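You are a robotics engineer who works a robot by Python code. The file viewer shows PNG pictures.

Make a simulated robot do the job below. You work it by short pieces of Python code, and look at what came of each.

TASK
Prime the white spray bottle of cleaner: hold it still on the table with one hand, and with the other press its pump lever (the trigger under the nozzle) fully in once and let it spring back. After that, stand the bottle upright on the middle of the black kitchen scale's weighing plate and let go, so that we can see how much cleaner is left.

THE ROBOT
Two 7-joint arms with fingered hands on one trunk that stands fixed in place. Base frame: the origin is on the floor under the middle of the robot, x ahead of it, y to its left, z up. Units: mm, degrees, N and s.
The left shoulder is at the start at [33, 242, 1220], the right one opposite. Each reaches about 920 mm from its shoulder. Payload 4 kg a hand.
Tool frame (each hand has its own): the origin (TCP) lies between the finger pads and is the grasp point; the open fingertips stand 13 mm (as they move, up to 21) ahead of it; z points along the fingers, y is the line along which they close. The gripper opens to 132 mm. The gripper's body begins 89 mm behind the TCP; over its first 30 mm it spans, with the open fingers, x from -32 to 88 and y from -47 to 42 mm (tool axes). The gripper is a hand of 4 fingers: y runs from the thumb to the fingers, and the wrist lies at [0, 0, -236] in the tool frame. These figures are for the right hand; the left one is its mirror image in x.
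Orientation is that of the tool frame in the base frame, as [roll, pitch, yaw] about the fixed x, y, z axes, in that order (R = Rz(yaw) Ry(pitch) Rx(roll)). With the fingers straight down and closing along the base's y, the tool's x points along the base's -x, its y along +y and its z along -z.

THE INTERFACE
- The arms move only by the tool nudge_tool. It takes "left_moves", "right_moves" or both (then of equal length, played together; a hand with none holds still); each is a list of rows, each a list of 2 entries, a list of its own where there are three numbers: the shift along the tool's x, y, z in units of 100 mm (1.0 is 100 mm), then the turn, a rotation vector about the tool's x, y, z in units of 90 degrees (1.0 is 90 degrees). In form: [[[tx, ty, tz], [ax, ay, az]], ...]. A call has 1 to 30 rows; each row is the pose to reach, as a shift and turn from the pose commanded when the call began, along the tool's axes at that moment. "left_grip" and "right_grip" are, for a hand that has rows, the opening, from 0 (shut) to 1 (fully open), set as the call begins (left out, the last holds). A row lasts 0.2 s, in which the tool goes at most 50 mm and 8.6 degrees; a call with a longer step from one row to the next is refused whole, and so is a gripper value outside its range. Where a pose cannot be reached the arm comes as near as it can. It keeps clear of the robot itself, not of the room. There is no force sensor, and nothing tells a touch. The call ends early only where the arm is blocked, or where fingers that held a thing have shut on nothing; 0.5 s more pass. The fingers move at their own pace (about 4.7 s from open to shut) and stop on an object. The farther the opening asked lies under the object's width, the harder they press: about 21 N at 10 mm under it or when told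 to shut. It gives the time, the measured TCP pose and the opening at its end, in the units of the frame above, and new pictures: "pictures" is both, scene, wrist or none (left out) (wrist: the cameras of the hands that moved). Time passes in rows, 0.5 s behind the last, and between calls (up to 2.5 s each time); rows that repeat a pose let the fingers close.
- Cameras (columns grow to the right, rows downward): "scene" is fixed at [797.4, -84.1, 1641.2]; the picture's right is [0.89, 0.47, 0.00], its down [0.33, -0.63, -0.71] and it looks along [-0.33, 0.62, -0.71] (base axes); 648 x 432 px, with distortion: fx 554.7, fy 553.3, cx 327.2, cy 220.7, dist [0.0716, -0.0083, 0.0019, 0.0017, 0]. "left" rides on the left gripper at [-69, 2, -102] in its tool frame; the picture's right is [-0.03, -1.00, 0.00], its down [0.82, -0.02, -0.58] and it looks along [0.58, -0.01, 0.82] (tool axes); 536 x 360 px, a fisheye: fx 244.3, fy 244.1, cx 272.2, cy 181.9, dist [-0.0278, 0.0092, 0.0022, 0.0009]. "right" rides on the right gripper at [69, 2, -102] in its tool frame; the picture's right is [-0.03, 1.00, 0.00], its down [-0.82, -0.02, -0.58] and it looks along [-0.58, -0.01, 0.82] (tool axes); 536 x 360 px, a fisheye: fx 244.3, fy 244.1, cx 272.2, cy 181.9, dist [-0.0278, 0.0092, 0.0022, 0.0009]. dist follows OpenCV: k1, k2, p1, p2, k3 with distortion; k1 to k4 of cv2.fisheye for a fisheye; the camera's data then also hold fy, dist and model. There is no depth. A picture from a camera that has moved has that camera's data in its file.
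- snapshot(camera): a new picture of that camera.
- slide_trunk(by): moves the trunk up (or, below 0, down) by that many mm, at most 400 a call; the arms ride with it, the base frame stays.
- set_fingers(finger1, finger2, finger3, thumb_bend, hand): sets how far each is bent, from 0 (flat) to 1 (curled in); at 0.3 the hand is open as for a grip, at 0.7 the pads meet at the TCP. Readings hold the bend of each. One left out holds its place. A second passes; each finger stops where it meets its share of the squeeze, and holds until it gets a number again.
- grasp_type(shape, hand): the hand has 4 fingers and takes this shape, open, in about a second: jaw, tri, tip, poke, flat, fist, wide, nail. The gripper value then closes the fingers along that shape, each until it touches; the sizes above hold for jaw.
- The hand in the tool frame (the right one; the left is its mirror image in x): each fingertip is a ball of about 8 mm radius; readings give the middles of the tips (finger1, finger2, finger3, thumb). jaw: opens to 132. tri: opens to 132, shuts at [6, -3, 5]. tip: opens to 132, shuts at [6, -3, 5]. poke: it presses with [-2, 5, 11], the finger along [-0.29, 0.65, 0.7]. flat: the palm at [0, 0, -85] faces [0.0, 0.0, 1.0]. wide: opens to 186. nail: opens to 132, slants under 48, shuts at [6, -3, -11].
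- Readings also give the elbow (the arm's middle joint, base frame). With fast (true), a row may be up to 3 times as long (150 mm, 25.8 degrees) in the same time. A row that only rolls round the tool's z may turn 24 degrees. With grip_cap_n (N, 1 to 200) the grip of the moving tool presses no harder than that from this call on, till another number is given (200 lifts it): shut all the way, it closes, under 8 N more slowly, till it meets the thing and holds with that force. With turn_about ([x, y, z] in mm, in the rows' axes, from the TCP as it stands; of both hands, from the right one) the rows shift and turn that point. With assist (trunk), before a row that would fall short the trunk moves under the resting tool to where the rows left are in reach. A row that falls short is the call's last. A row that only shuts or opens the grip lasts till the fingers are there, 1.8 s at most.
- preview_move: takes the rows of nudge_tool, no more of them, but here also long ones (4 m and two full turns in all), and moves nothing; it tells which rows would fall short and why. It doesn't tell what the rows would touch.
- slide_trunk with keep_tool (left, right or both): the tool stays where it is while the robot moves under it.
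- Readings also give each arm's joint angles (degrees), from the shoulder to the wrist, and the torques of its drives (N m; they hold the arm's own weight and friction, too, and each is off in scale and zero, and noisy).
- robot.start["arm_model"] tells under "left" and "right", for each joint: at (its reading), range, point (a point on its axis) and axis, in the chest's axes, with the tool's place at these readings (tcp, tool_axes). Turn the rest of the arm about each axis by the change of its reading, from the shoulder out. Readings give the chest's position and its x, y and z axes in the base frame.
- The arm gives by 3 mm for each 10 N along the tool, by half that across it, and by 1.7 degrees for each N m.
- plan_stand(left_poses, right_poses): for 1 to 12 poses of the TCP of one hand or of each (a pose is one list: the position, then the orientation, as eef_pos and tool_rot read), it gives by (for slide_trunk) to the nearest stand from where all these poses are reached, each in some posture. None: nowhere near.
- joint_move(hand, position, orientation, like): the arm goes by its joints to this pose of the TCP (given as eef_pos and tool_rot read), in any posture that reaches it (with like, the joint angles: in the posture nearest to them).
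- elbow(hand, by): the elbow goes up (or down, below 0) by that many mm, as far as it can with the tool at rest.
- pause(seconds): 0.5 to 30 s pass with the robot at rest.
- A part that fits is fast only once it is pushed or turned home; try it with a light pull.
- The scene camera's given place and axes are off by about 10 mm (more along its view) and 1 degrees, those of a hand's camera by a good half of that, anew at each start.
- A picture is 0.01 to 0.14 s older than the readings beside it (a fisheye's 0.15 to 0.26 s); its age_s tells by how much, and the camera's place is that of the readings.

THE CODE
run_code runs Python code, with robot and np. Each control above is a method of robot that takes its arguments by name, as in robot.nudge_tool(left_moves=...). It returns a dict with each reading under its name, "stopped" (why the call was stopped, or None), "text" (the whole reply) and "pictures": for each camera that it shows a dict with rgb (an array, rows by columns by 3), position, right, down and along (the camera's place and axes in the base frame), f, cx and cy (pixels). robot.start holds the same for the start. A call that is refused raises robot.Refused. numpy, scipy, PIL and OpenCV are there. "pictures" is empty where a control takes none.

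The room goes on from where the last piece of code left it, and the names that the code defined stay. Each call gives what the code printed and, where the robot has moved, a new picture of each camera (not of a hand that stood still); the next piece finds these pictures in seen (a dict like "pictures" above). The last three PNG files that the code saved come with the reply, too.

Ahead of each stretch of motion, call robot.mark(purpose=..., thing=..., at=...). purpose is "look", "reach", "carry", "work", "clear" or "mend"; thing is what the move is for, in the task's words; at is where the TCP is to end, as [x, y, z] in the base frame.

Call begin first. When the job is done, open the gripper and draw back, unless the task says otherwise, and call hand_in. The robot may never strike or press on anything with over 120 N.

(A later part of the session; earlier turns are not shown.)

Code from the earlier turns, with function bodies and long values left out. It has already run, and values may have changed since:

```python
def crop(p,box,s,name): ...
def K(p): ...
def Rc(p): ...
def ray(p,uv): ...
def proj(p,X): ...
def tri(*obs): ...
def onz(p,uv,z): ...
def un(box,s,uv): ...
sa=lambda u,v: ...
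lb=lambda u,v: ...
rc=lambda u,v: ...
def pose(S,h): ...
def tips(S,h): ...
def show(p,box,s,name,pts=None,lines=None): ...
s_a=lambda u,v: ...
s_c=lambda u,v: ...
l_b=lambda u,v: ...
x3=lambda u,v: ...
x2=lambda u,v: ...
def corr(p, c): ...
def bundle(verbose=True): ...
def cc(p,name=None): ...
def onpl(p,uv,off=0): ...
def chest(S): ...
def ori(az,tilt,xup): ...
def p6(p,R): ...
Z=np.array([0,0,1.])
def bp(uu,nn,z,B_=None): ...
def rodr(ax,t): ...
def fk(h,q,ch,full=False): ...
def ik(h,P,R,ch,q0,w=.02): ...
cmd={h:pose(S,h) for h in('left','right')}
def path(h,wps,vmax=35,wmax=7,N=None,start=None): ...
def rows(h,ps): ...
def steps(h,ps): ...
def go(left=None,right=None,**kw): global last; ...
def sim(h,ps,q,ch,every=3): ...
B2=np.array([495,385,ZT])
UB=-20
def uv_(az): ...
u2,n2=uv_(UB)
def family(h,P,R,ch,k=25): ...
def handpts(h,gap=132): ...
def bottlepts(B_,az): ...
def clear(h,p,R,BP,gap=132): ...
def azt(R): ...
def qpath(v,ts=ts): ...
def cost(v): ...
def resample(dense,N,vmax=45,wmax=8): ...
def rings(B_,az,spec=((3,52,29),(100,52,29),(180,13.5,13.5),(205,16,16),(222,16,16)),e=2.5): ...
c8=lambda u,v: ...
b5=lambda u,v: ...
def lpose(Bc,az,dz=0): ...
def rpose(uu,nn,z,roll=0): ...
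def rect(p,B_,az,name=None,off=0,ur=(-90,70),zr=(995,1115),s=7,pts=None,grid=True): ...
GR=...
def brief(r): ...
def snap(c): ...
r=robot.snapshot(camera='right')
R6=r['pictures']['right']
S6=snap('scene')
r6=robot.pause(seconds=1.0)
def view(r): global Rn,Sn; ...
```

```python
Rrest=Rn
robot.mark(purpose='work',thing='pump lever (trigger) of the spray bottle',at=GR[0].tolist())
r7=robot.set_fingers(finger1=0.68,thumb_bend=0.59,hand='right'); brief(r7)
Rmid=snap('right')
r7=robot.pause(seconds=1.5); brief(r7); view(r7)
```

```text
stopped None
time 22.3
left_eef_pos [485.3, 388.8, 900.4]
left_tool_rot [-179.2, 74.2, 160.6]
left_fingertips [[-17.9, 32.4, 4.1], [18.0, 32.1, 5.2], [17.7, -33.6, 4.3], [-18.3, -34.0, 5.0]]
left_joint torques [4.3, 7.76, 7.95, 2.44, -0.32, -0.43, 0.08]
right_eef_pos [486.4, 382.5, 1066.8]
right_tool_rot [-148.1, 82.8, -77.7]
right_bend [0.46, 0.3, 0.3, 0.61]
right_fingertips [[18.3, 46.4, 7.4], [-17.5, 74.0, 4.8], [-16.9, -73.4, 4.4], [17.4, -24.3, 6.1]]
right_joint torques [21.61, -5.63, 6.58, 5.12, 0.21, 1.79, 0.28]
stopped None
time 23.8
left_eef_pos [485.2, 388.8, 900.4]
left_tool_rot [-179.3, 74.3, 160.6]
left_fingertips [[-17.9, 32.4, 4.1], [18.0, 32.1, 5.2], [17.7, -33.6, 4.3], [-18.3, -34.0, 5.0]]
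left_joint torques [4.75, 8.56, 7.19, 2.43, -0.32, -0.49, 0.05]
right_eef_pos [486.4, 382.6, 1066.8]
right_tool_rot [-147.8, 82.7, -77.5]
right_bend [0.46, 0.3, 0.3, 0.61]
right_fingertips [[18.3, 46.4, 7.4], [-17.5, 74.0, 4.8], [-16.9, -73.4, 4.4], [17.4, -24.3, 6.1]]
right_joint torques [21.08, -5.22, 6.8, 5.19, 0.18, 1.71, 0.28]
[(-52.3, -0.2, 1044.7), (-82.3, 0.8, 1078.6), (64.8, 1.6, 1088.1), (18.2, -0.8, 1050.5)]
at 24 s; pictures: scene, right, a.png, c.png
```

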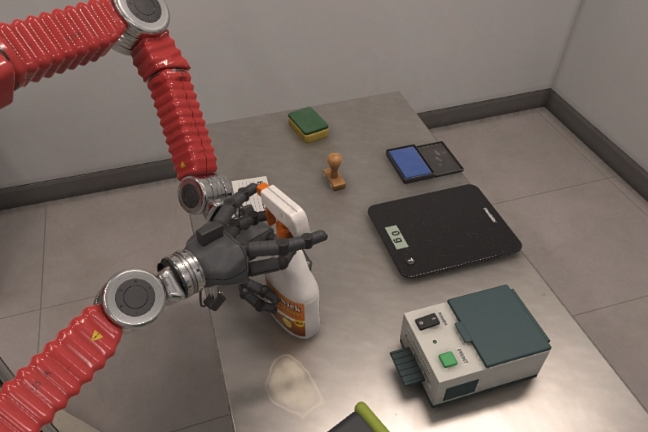

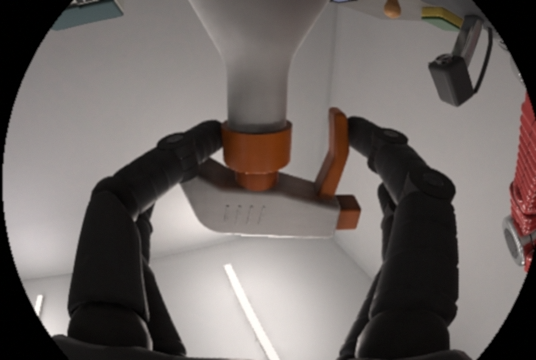

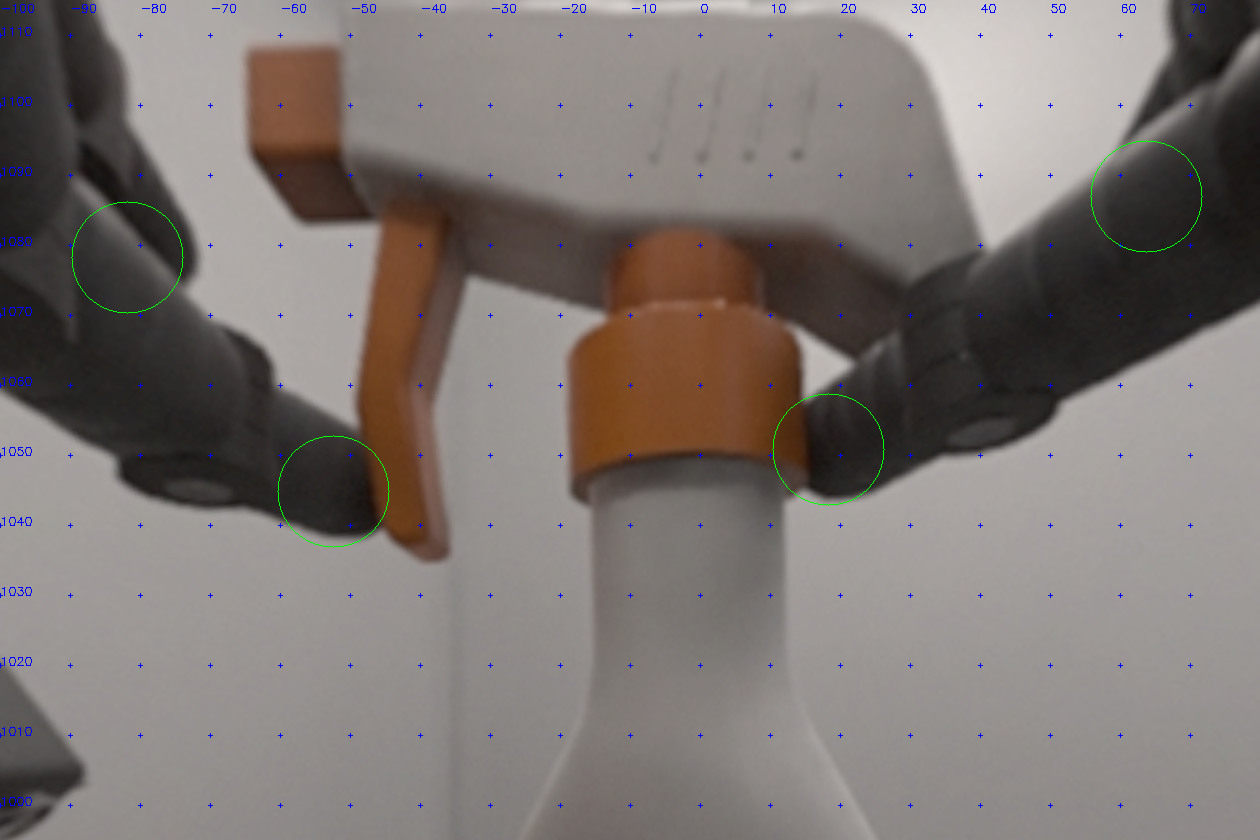

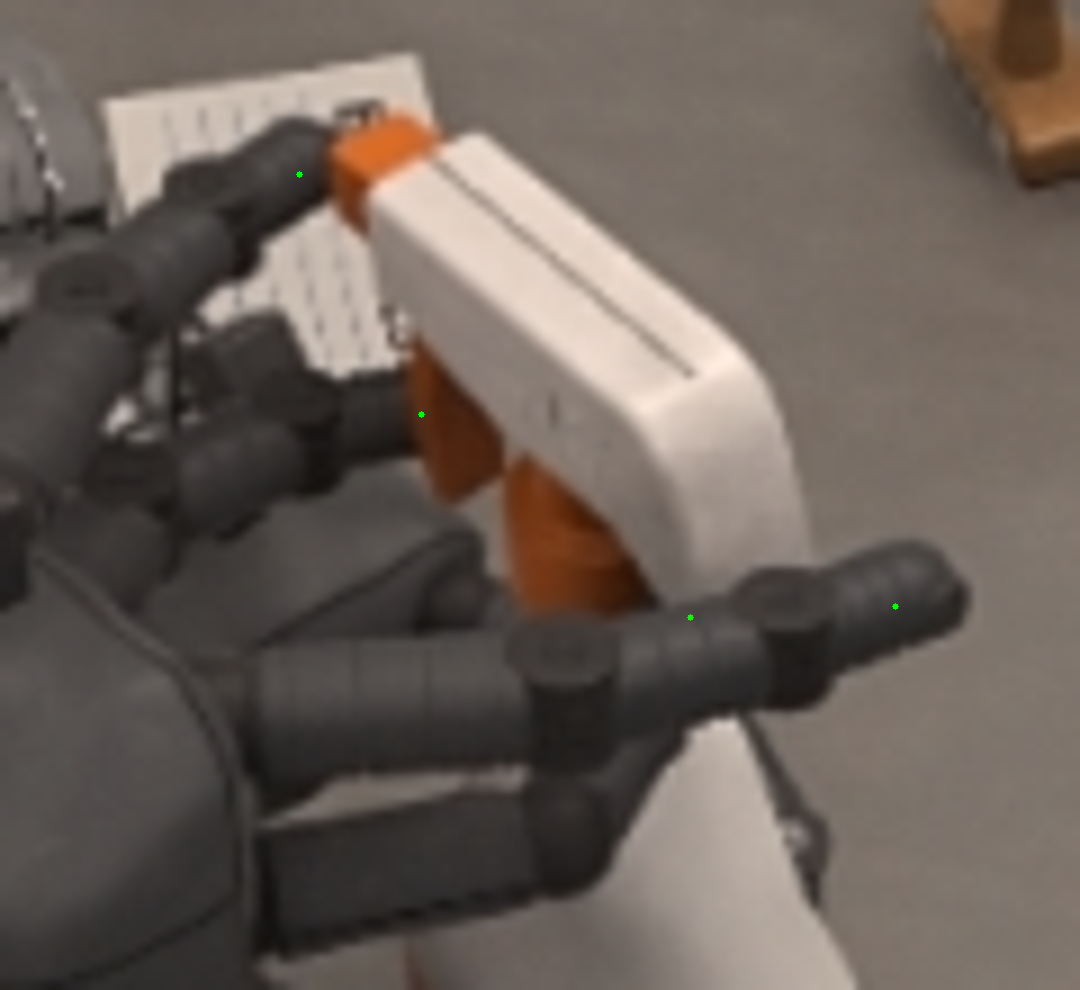

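```python
r8=robot.set_fingers(finger1=0.72,hand='right'); brief(r8); view(r8)
```

```text
stopped None
time 24.8
left_eef_pos [485.5, 388.5, 900.3]
left_tool_rot [-179.6, 74.2, 160.3]
left_fingertips [[-17.9, 32.4, 4.1], [18.0, 32.1, 5.2], [17.7, -33.6, 4.3], [-18.3, -34.0, 5.0]]
left_joint torques [5.01, 8.82, 7.24, 2.4, -0.4, -0.96, 0.13]
right_eef_pos [486.4, 383.2, 1066.7]
right_tool_rot [-149.8, 82.9, -79.4]
right_bend [0.48, 0.3, 0.3, 0.58]
right_fingertips [[18.2, 43.8, 8.3], [-17.5, 74.0, 4.8], [-16.9, -73.4, 4.4], [18.4, -26.3, 3.4]]
right_joint torques [22.2, -5.0, 7.66, 5.34, 0.02, 1.62, 0.18]
[(-50.1, 1.2, 1045.0), (-82.4, 1.2, 1079.0), (64.7, 2.3, 1087.6), (19.9, -2.9, 1049.7)]
at 25 s; pictures: scene, a.png, c.png
```

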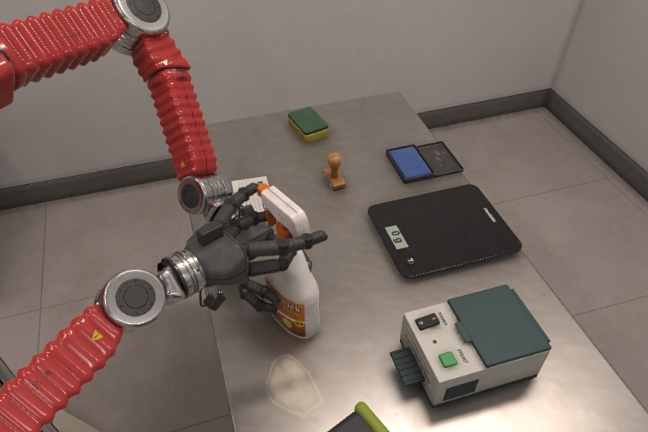

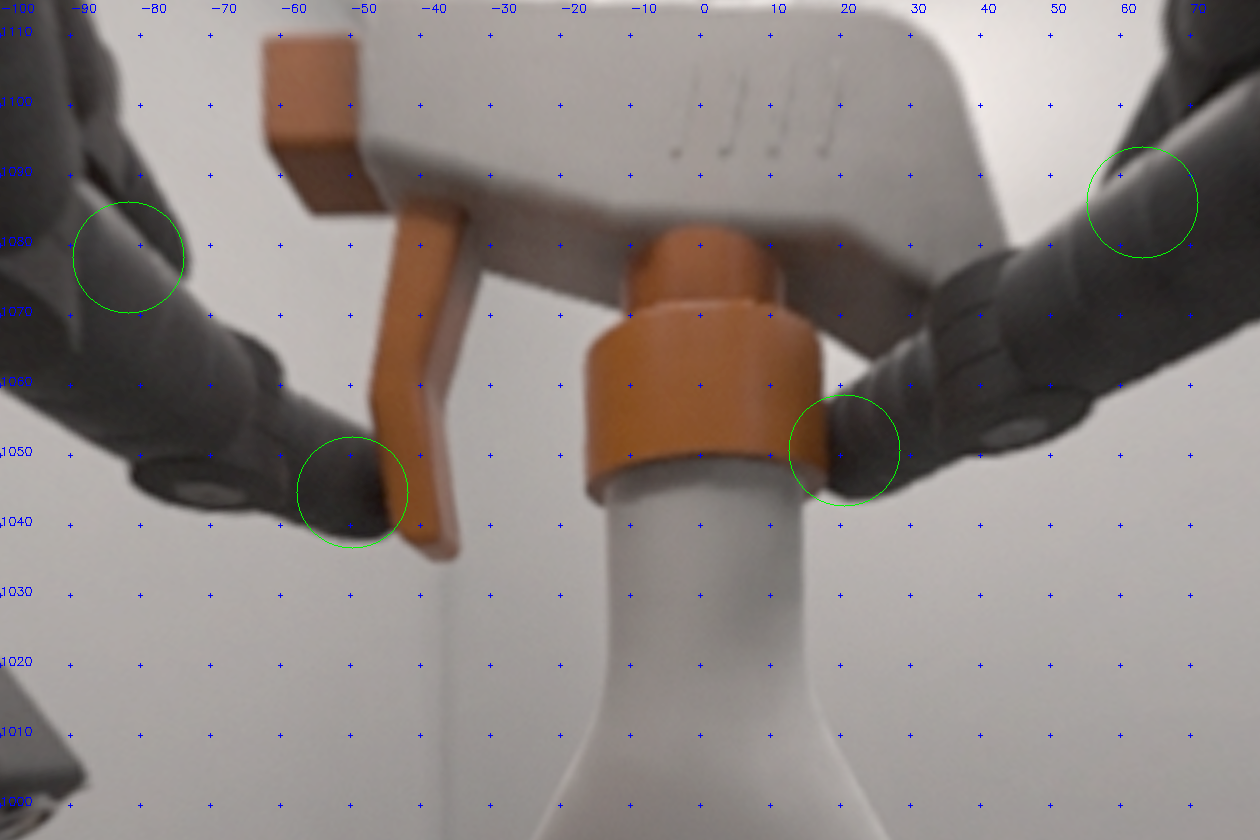

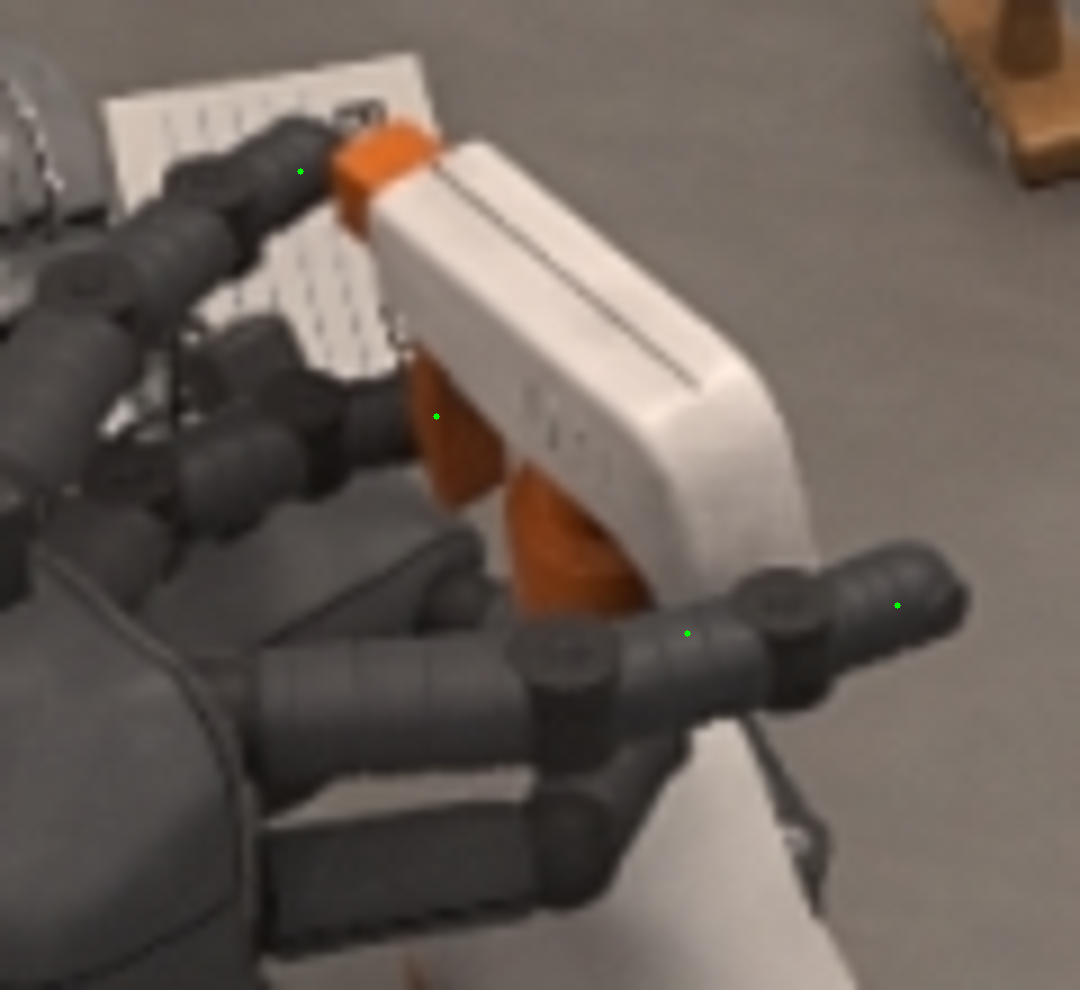

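```python
R8=Rn
def shift(h,d,N=2,**kw):
    p,R=cmd[h]; ps=[(p+np.array(d)*(i+1)/N,R) for i in range(N)]
    r=robot.nudge_tool(**{h+'_moves':rows(h,ps)},**kw)
    cmd[h]=ps[-1] if not r['stopped'] else pose(r,h); return r
robot.mark(purpose='work',thing='pump lever (trigger) of the spray bottle',at=(GR[0]+6*u2).tolist())
r9=shift('right',6*u2,3); brief(r9); view(r9)
```

```text
stopped None
time 25.6
left_eef_pos [486.0, 389.8, 900.0]
left_tool_rot [-179.3, 74.1, 160.6]
left_fingertips [[-17.9, 32.4, 4.1], [18.0, 32.1, 5.2], [17.7, -33.6, 4.3], [-18.3, -34.0, 5.0]]
left_joint torques [5.57, 9.1, 7.4, 2.58, -0.22, -0.81, 0.04]
right_eef_pos [491.6, 382.2, 1067.5]
right_tool_rot [-149.8, 82.8, -79.2]
right_bend [0.48, 0.3, 0.3, 0.59]
right_fingertips [[18.2, 43.8, 8.3], [-17.5, 74.0, 4.8], [-16.9, -73.4, 4.4], [18.3, -24.3, 3.9]]
right_joint torques [24.25, -4.53, 9.26, 4.62, -0.02, 1.96, 0.2]
[(-44.8, 1.9, 1045.8), (-77.2, 1.8, 1079.7), (69.9, 3.4, 1088.4), (23.2, -1.5, 1050.5)]
at 26 s; pictures: scene, right, a.png, c.png
```

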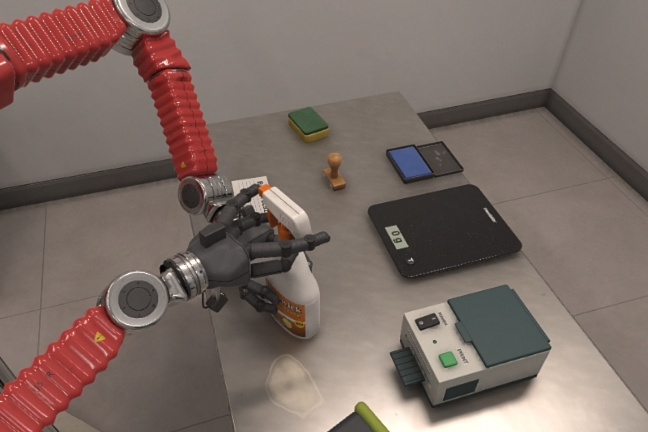

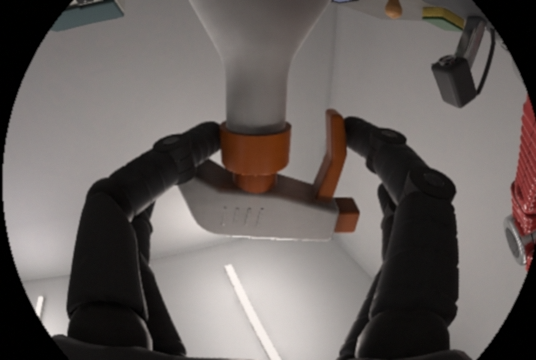

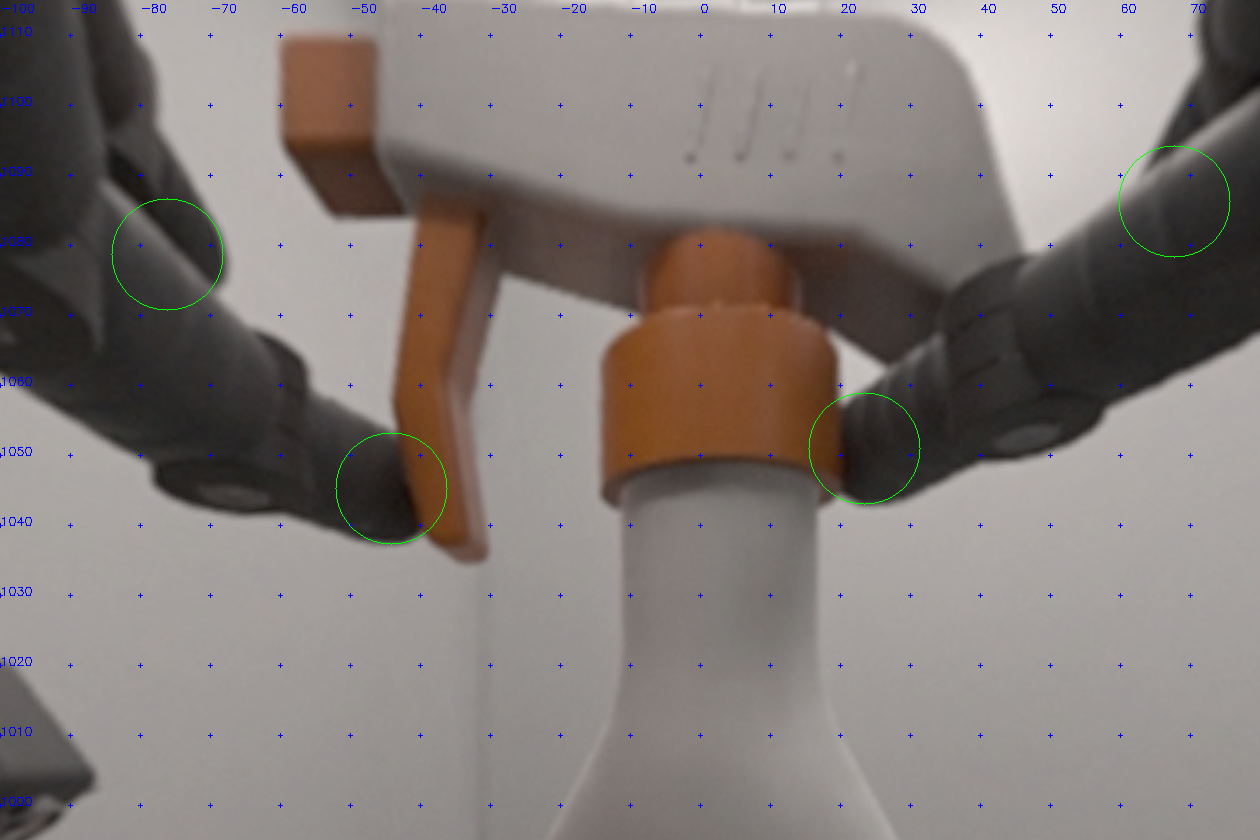

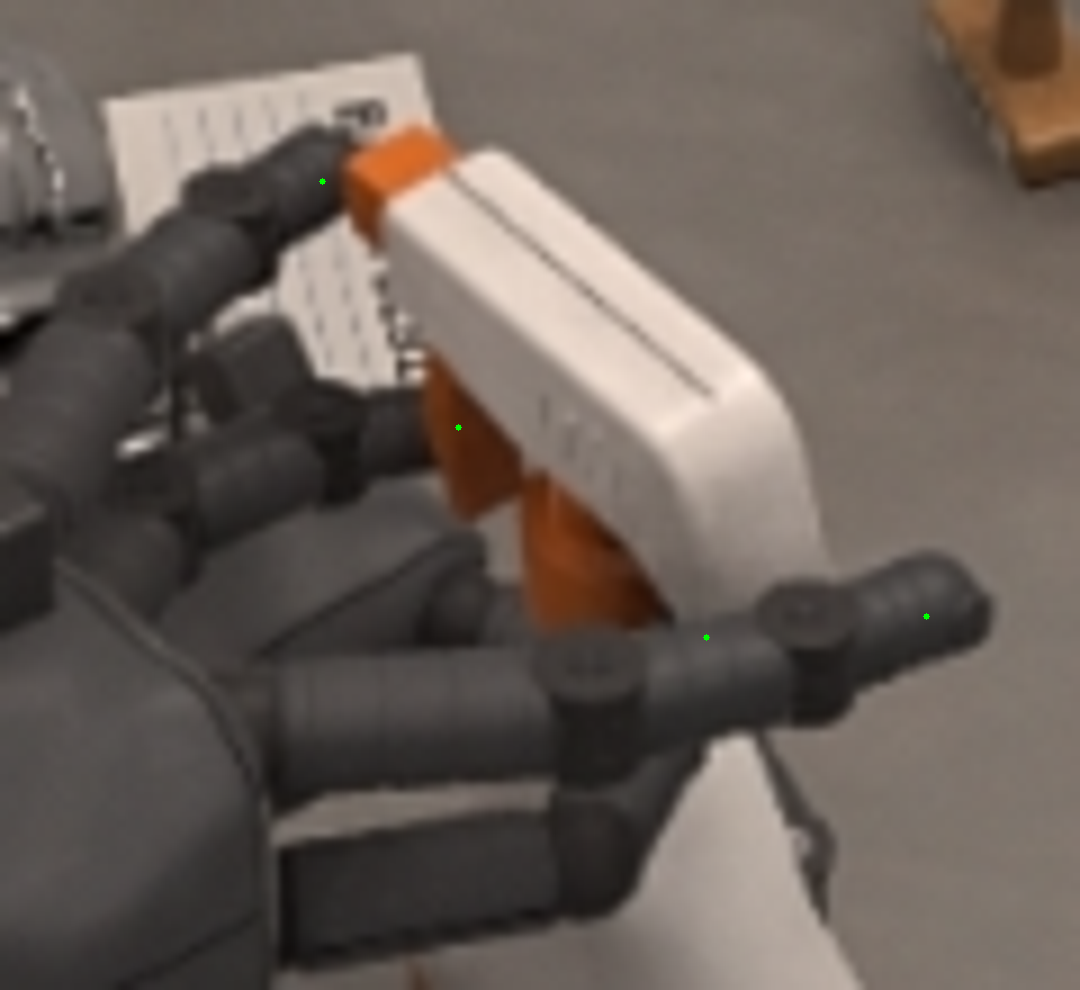

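```python
R9=Rn
robot.mark(purpose='work',thing='pump lever (trigger) of the spray bottle',at=(cmd['right'][0]+7*u2-1.5*n2-2*Z).tolist())
r10=robot.set_fingers(thumb_bend=0.645,hand='right'); brief(r10)
Rt=snap('right'); rect(cc(Rt),B2,UB,'b.png',ur=(-100,80),pts=tips(r10,'right'))
r11=shift('right',7*u2-1.5*n2-2*Z,4); brief(r11); view(r11)
```

```text
stopped None
time 26.5
left_eef_pos [486.3, 390.3, 900.2]
left_tool_rot [-178.5, 74.1, 161.8]
left_fingertips [[-17.9, 32.4, 4.1], [18.0, 32.1, 5.2], [17.7, -33.6, 4.3], [-19.2, -34.5, 4.9]]
left_joint torques [5.0, 8.77, 7.16, 2.86, -0.56, -0.73, -0.07]
right_eef_pos [491.8, 381.8, 1067.6]
right_tool_rot [-149.7, 82.8, -79.7]
right_bend [0.48, 0.3, 0.3, 0.63]
right_fingertips [[18.2, 43.8, 8.3], [-17.5, 74.0, 4.8], [-16.9, -73.4, 4.4], [17.8, -24.1, 7.1]]
right_joint torques [22.62, -5.36, 9.21, 5.2, -0.11, 1.81, 0.18]
stopped None
time 27.5
left_eef_pos [486.5, 389.8, 900.2]
left_tool_rot [-179.1, 73.9, 161.1]
left_fingertips [[-17.9, 32.4, 4.1], [18.0, 32.1, 5.2], [17.7, -33.6, 4.3], [-19.2, -34.5, 4.9]]
left_joint torques [4.88, 10.19, 7.01, 3.02, -0.48, -0.65, -0.03]
right_eef_pos [495.2, 379.2, 1064.2]
right_tool_rot [-150.1, 82.9, -79.9]
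right_bend [0.47, 0.3, 0.3, 0.64]
right_fingertips [[17.5, 45.1, 8.6], [-17.5, 74.0, 4.8], [-16.9, -73.4, 4.4], [18.0, -20.6, 7.4]]
right_joint torques [22.66, -1.85, 7.61, 1.56, -0.03, 0.35, 0.09]
[(-41.8, 1.0, 1043.1), (-72.8, 0.8, 1076.5), (74.4, 1.3, 1085.0), (23.8, 0.2, 1046.8)]
at 28 s; pictures: scene, right, b.png, a.png, c.png
```

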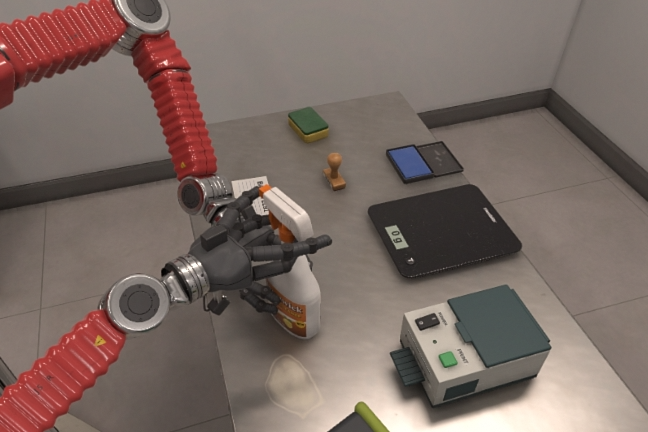

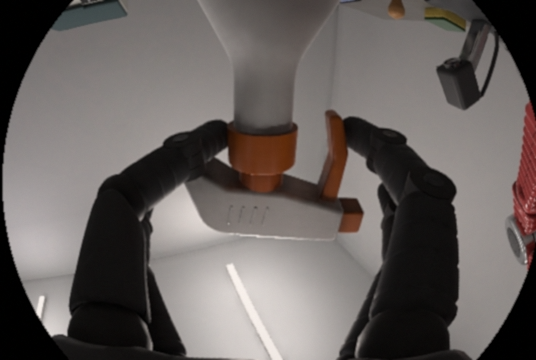

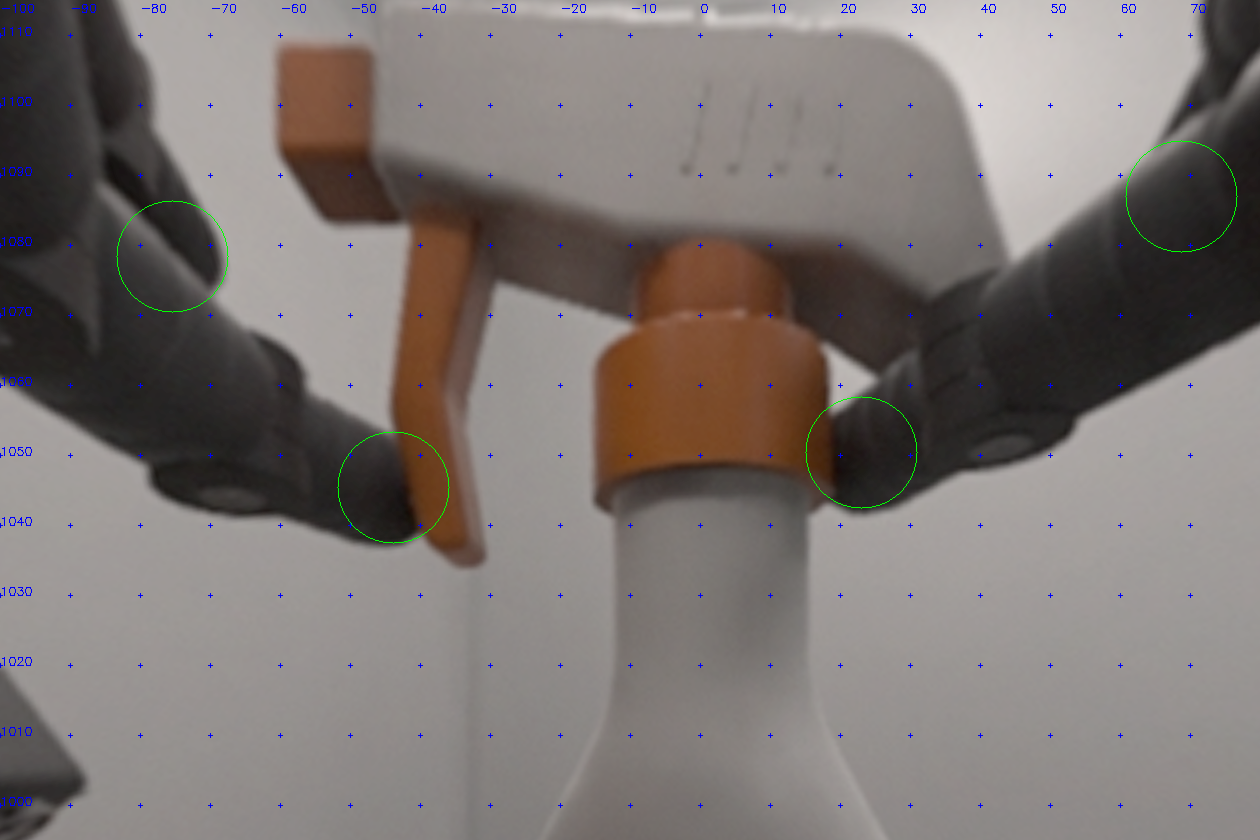

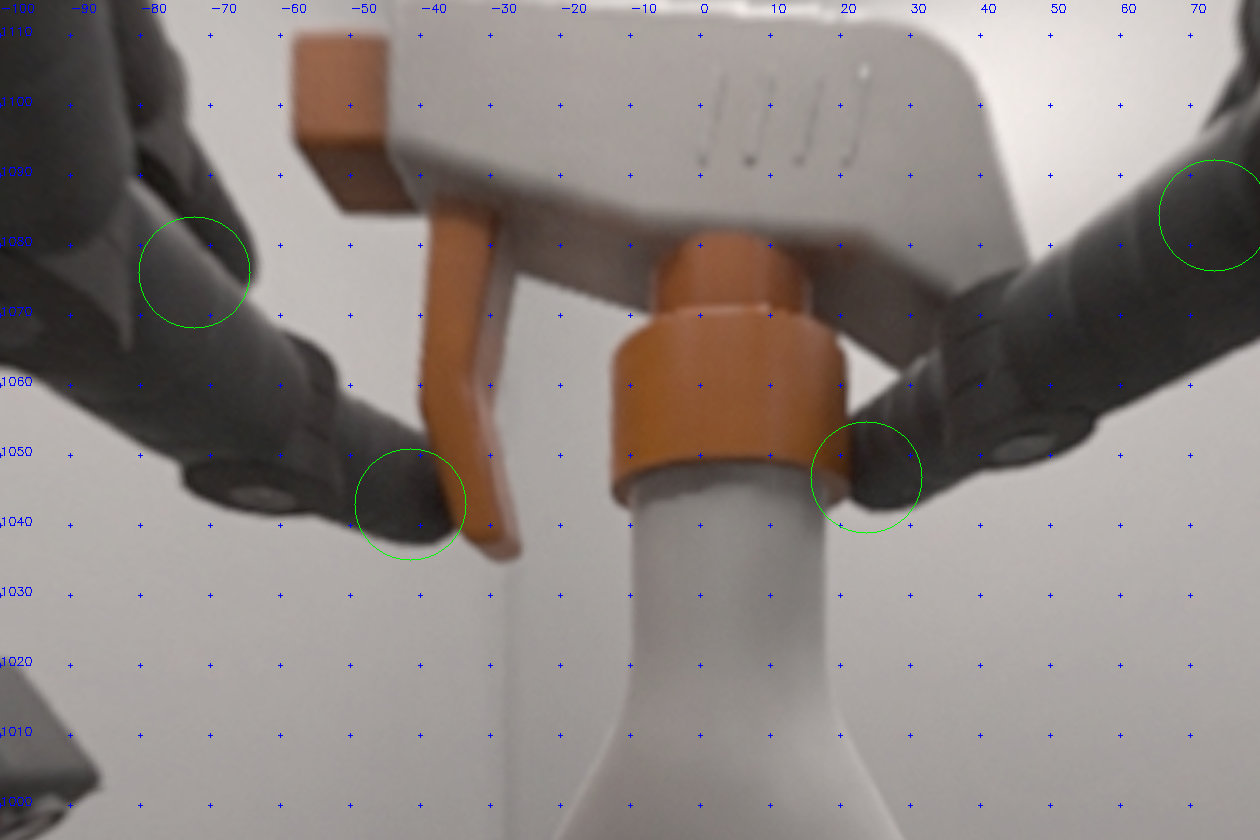

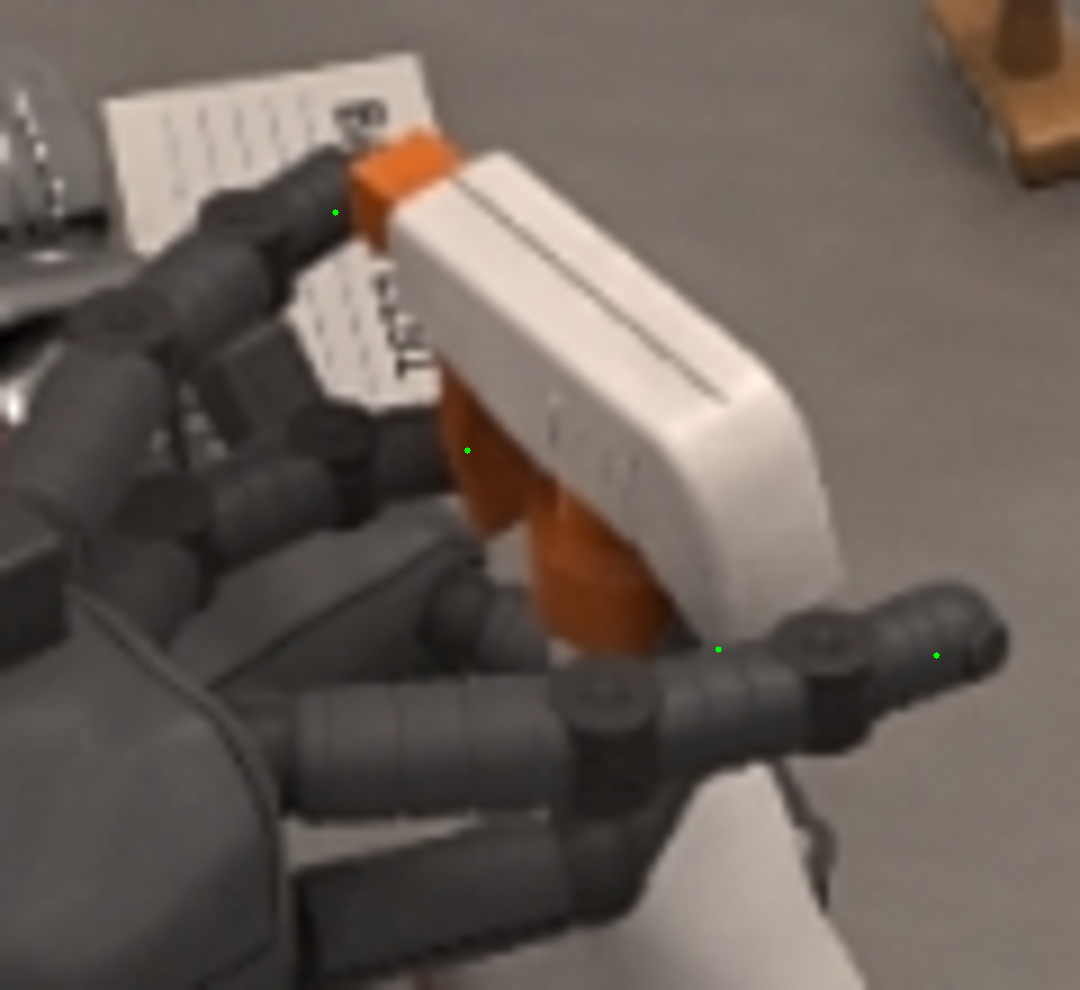

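```python
R11=Rn
robot.mark(purpose='work',thing='pump lever (trigger) of the spray bottle',at=(cmd['right'][0]+7*u2-1*n2).tolist())
r12=robot.set_fingers(thumb_bend=0.72,hand='right'); brief(r12)
Rt=snap('right'); rect(cc(Rt),B2,UB,'b.png',ur=(-100,80),pts=tips(r12,'right'))
r13=shift('right',7*u2-1*n2,4); brief(r13); view(r13)
```

```text
stopped None
time 28.4
left_eef_pos [486.2, 389.8, 900.0]
left_tool_rot [-179.4, 74.0, 160.8]
left_fingertips [[-17.9, 32.4, 4.1], [18.0, 32.1, 5.2], [17.7, -33.6, 4.3], [-17.6, -33.4, 4.7]]
left_joint torques [5.01, 9.92, 7.4, 2.52, -0.51, -0.79, 0.06]
right_eef_pos [497.5, 376.3, 1065.6]
right_tool_rot [-149.3, 82.9, -79.1]
right_bend [0.46, 0.3, 0.3, 0.67]
right_fingertips [[17.9, 45.0, 7.5], [-17.5, 74.0, 4.8], [-16.9, -73.4, 4.4], [17.5, -16.9, 8.1]]
right_joint torques [20.73, -4.18, 7.16, 3.79, 0.04, 0.9, 0.14]
stopped None
time 29.5
left_eef_pos [485.8, 386.3, 898.5]
left_tool_rot [-179.8, 74.1, 160.4]
left_fingertips [[-17.9, 32.4, 4.1], [18.0, 32.1, 5.2], [17.7, -33.6, 4.3], [-17.6, -33.4, 4.7]]
left_joint torques [4.76, 11.5, 6.86, 2.41, -0.22, -0.66, 0.06]
right_eef_pos [502.7, 375.5, 1066.3]
right_tool_rot [-150.8, 83.0, -80.4]
right_bend [0.46, 0.3, 0.3, 0.68]
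right_fingertips [[18.2, 46.9, 8.3], [-17.5, 74.0, 4.8], [-16.9, -73.4, 4.4], [17.6, -14.5, 8.6]]
right_joint torques [23.07, -0.97, 7.77, 1.0, -0.04, 0.1, 0.08]
[(-35.3, -0.4, 1044.6), (-64.5, -0.4, 1078.8), (82.7, 0.6, 1087.0), (26.0, 0.5, 1048.8)]
at 30 s; pictures: scene, right, b.png, a.png, c.png
```

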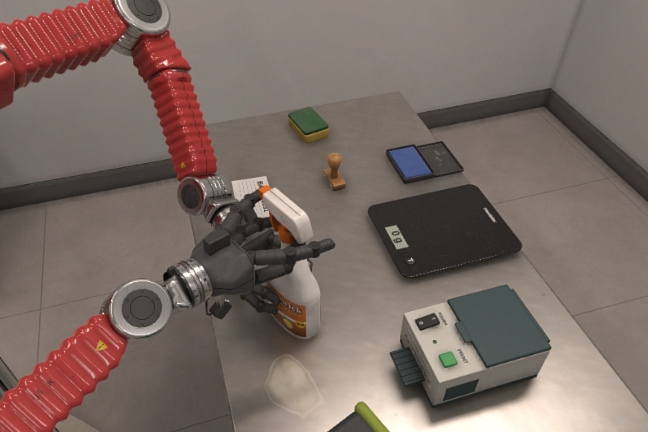

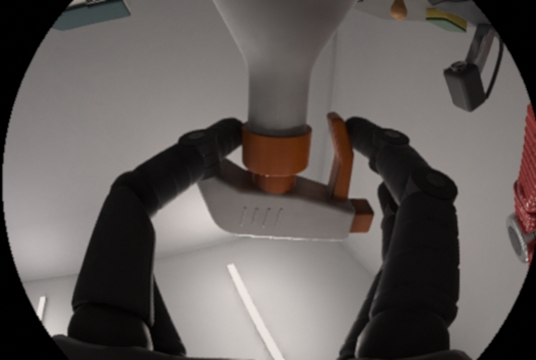

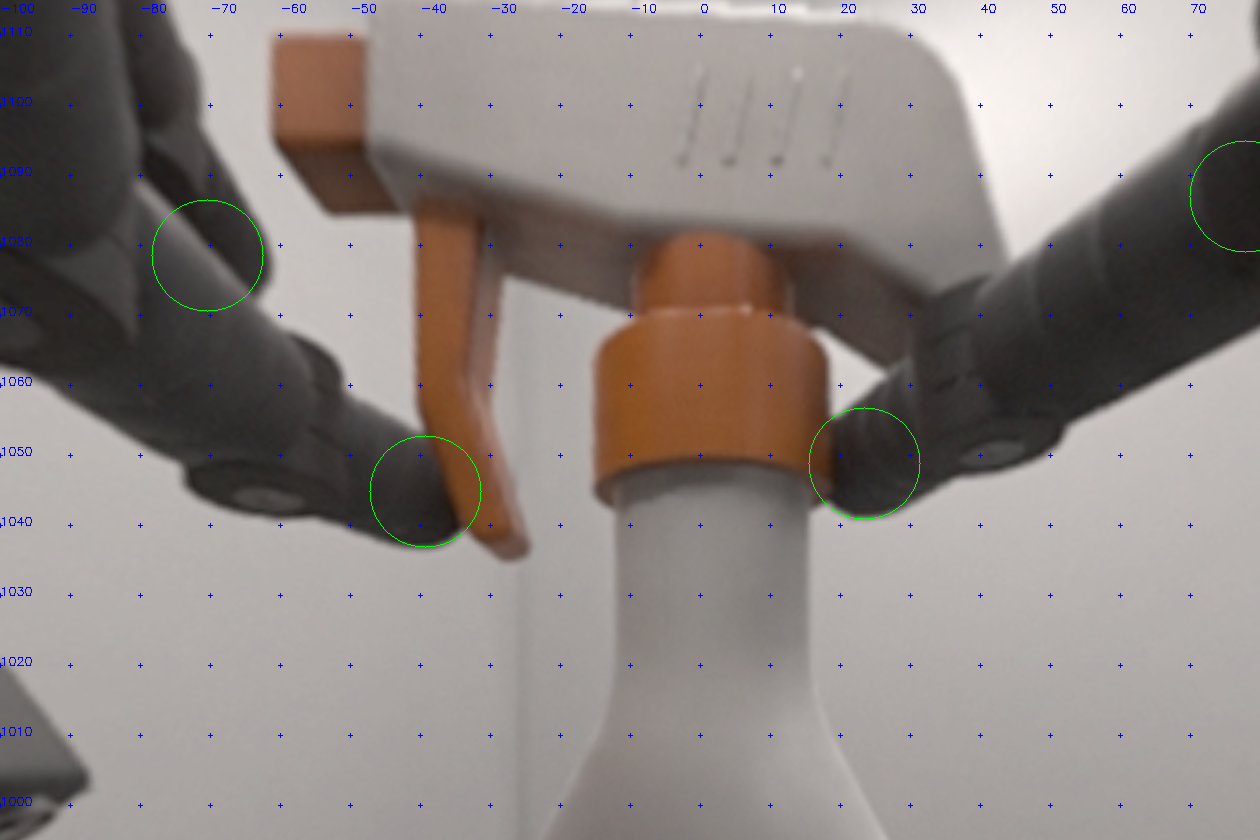

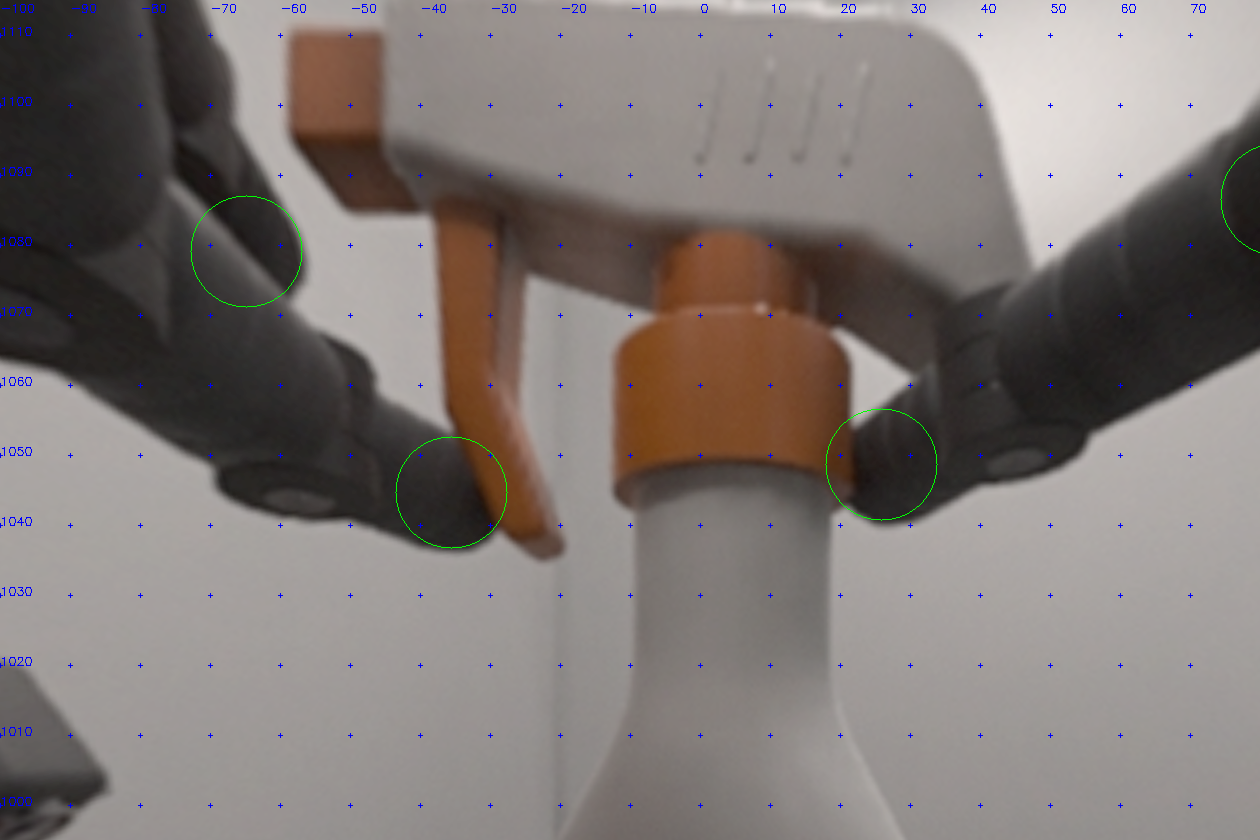

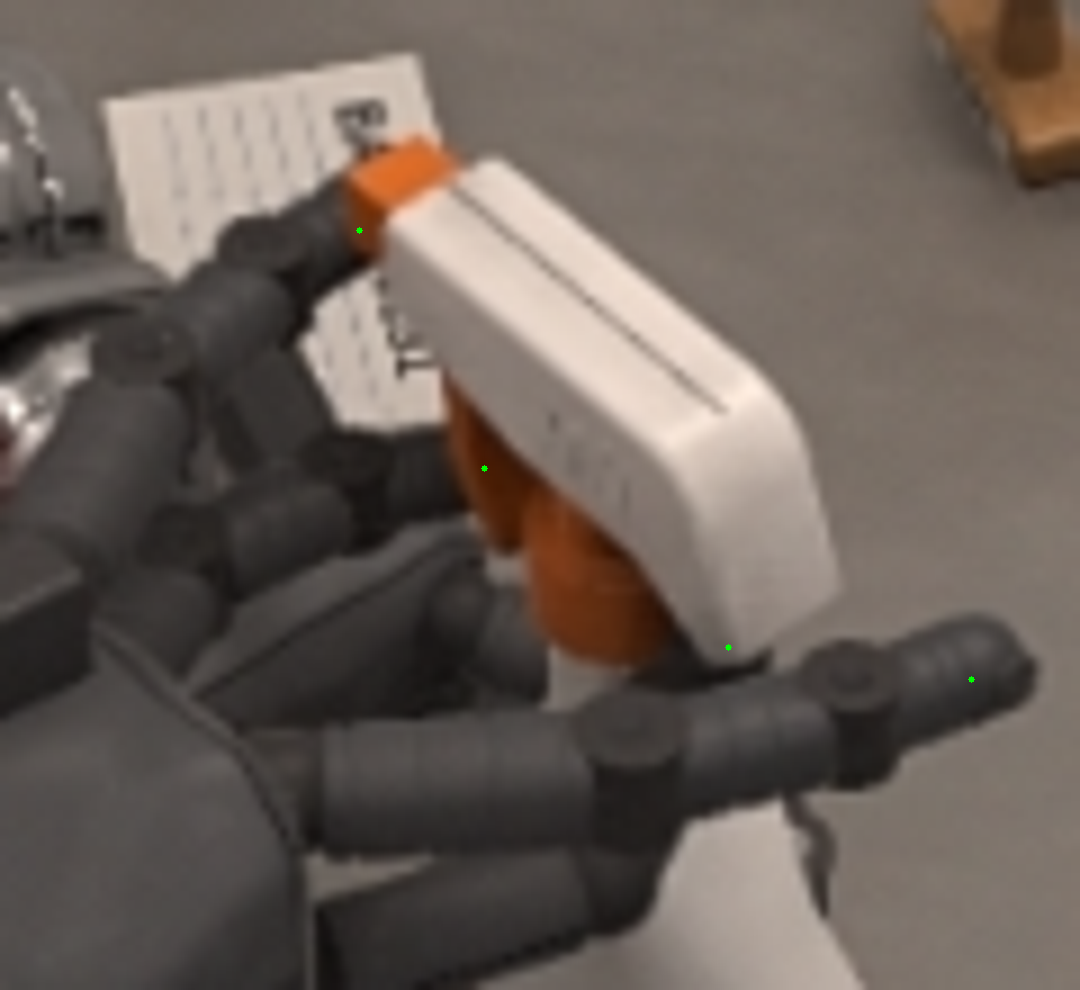

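```python
R13=Rn
robot.mark(purpose='work',thing='pump lever (trigger) of the spray bottle',at=(cmd['right'][0]+6*u2).tolist())
r14=robot.set_fingers(thumb_bend=0.76,hand='right'); brief(r14)
R14=snap('right'); rect(cc(R14),B2,UB,'b.png',ur=(-100,80),pts=tips(r14,'right'))
r15=shift('right',6*u2+0.5*n2,4); brief(r15); view(r15)
```

```text
stopped None
time 30.4
left_eef_pos [485.3, 386.3, 898.2]
left_tool_rot [179.9, 74.0, 159.9]
left_fingertips [[-17.9, 32.4, 4.1], [18.0, 32.1, 5.2], [17.7, -33.6, 4.3], [-17.6, -33.4, 4.7]]
left_joint torques [5.03, 11.37, 7.42, 1.99, -0.14, -1.04, 0.12]
right_eef_pos [504.8, 374.7, 1065.5]
right_tool_rot [-149.9, 83.0, -79.5]
right_bend [0.45, 0.3, 0.3, 0.69]
right_fingertips [[18.3, 49.1, 8.5], [-17.5, 74.0, 4.8], [-16.9, -73.4, 4.4], [18.3, -9.9, 5.9]]
right_joint torques [21.56, -2.46, 6.82, 3.21, 0.02, 0.64, 0.1]
stopped None
time 31.4
left_eef_pos [485.8, 386.2, 898.5]
left_tool_rot [179.8, 74.0, 159.8]
left_fingertips [[-17.9, 32.4, 4.1], [18.0, 32.1, 5.2], [17.7, -33.6, 4.3], [-17.6, -33.4, 4.7]]
left_joint torques [5.26, 12.02, 6.79, 1.75, -0.02, -0.91, 0.12]
right_eef_pos [506.8, 373.4, 1065.0]
right_tool_rot [-150.3, 83.0, -79.6]
right_bend [0.44, 0.3, 0.3, 0.7]
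right_fingertips [[17.9, 49.9, 8.1], [-17.5, 74.0, 4.8], [-16.9, -73.4, 4.4], [18.4, -7.5, 4.7]]
right_joint torques [21.37, -0.14, 6.96, 0.18, -0.07, -0.44, 0.03]
[(-33.7, -1.5, 1043.4), (-59.9, -1.4, 1077.4), (87.2, 0.4, 1085.7), (23.6, -4.0, 1046.7)]
at 31 s; pictures: scene, right, b.png, a.png, c.png
```

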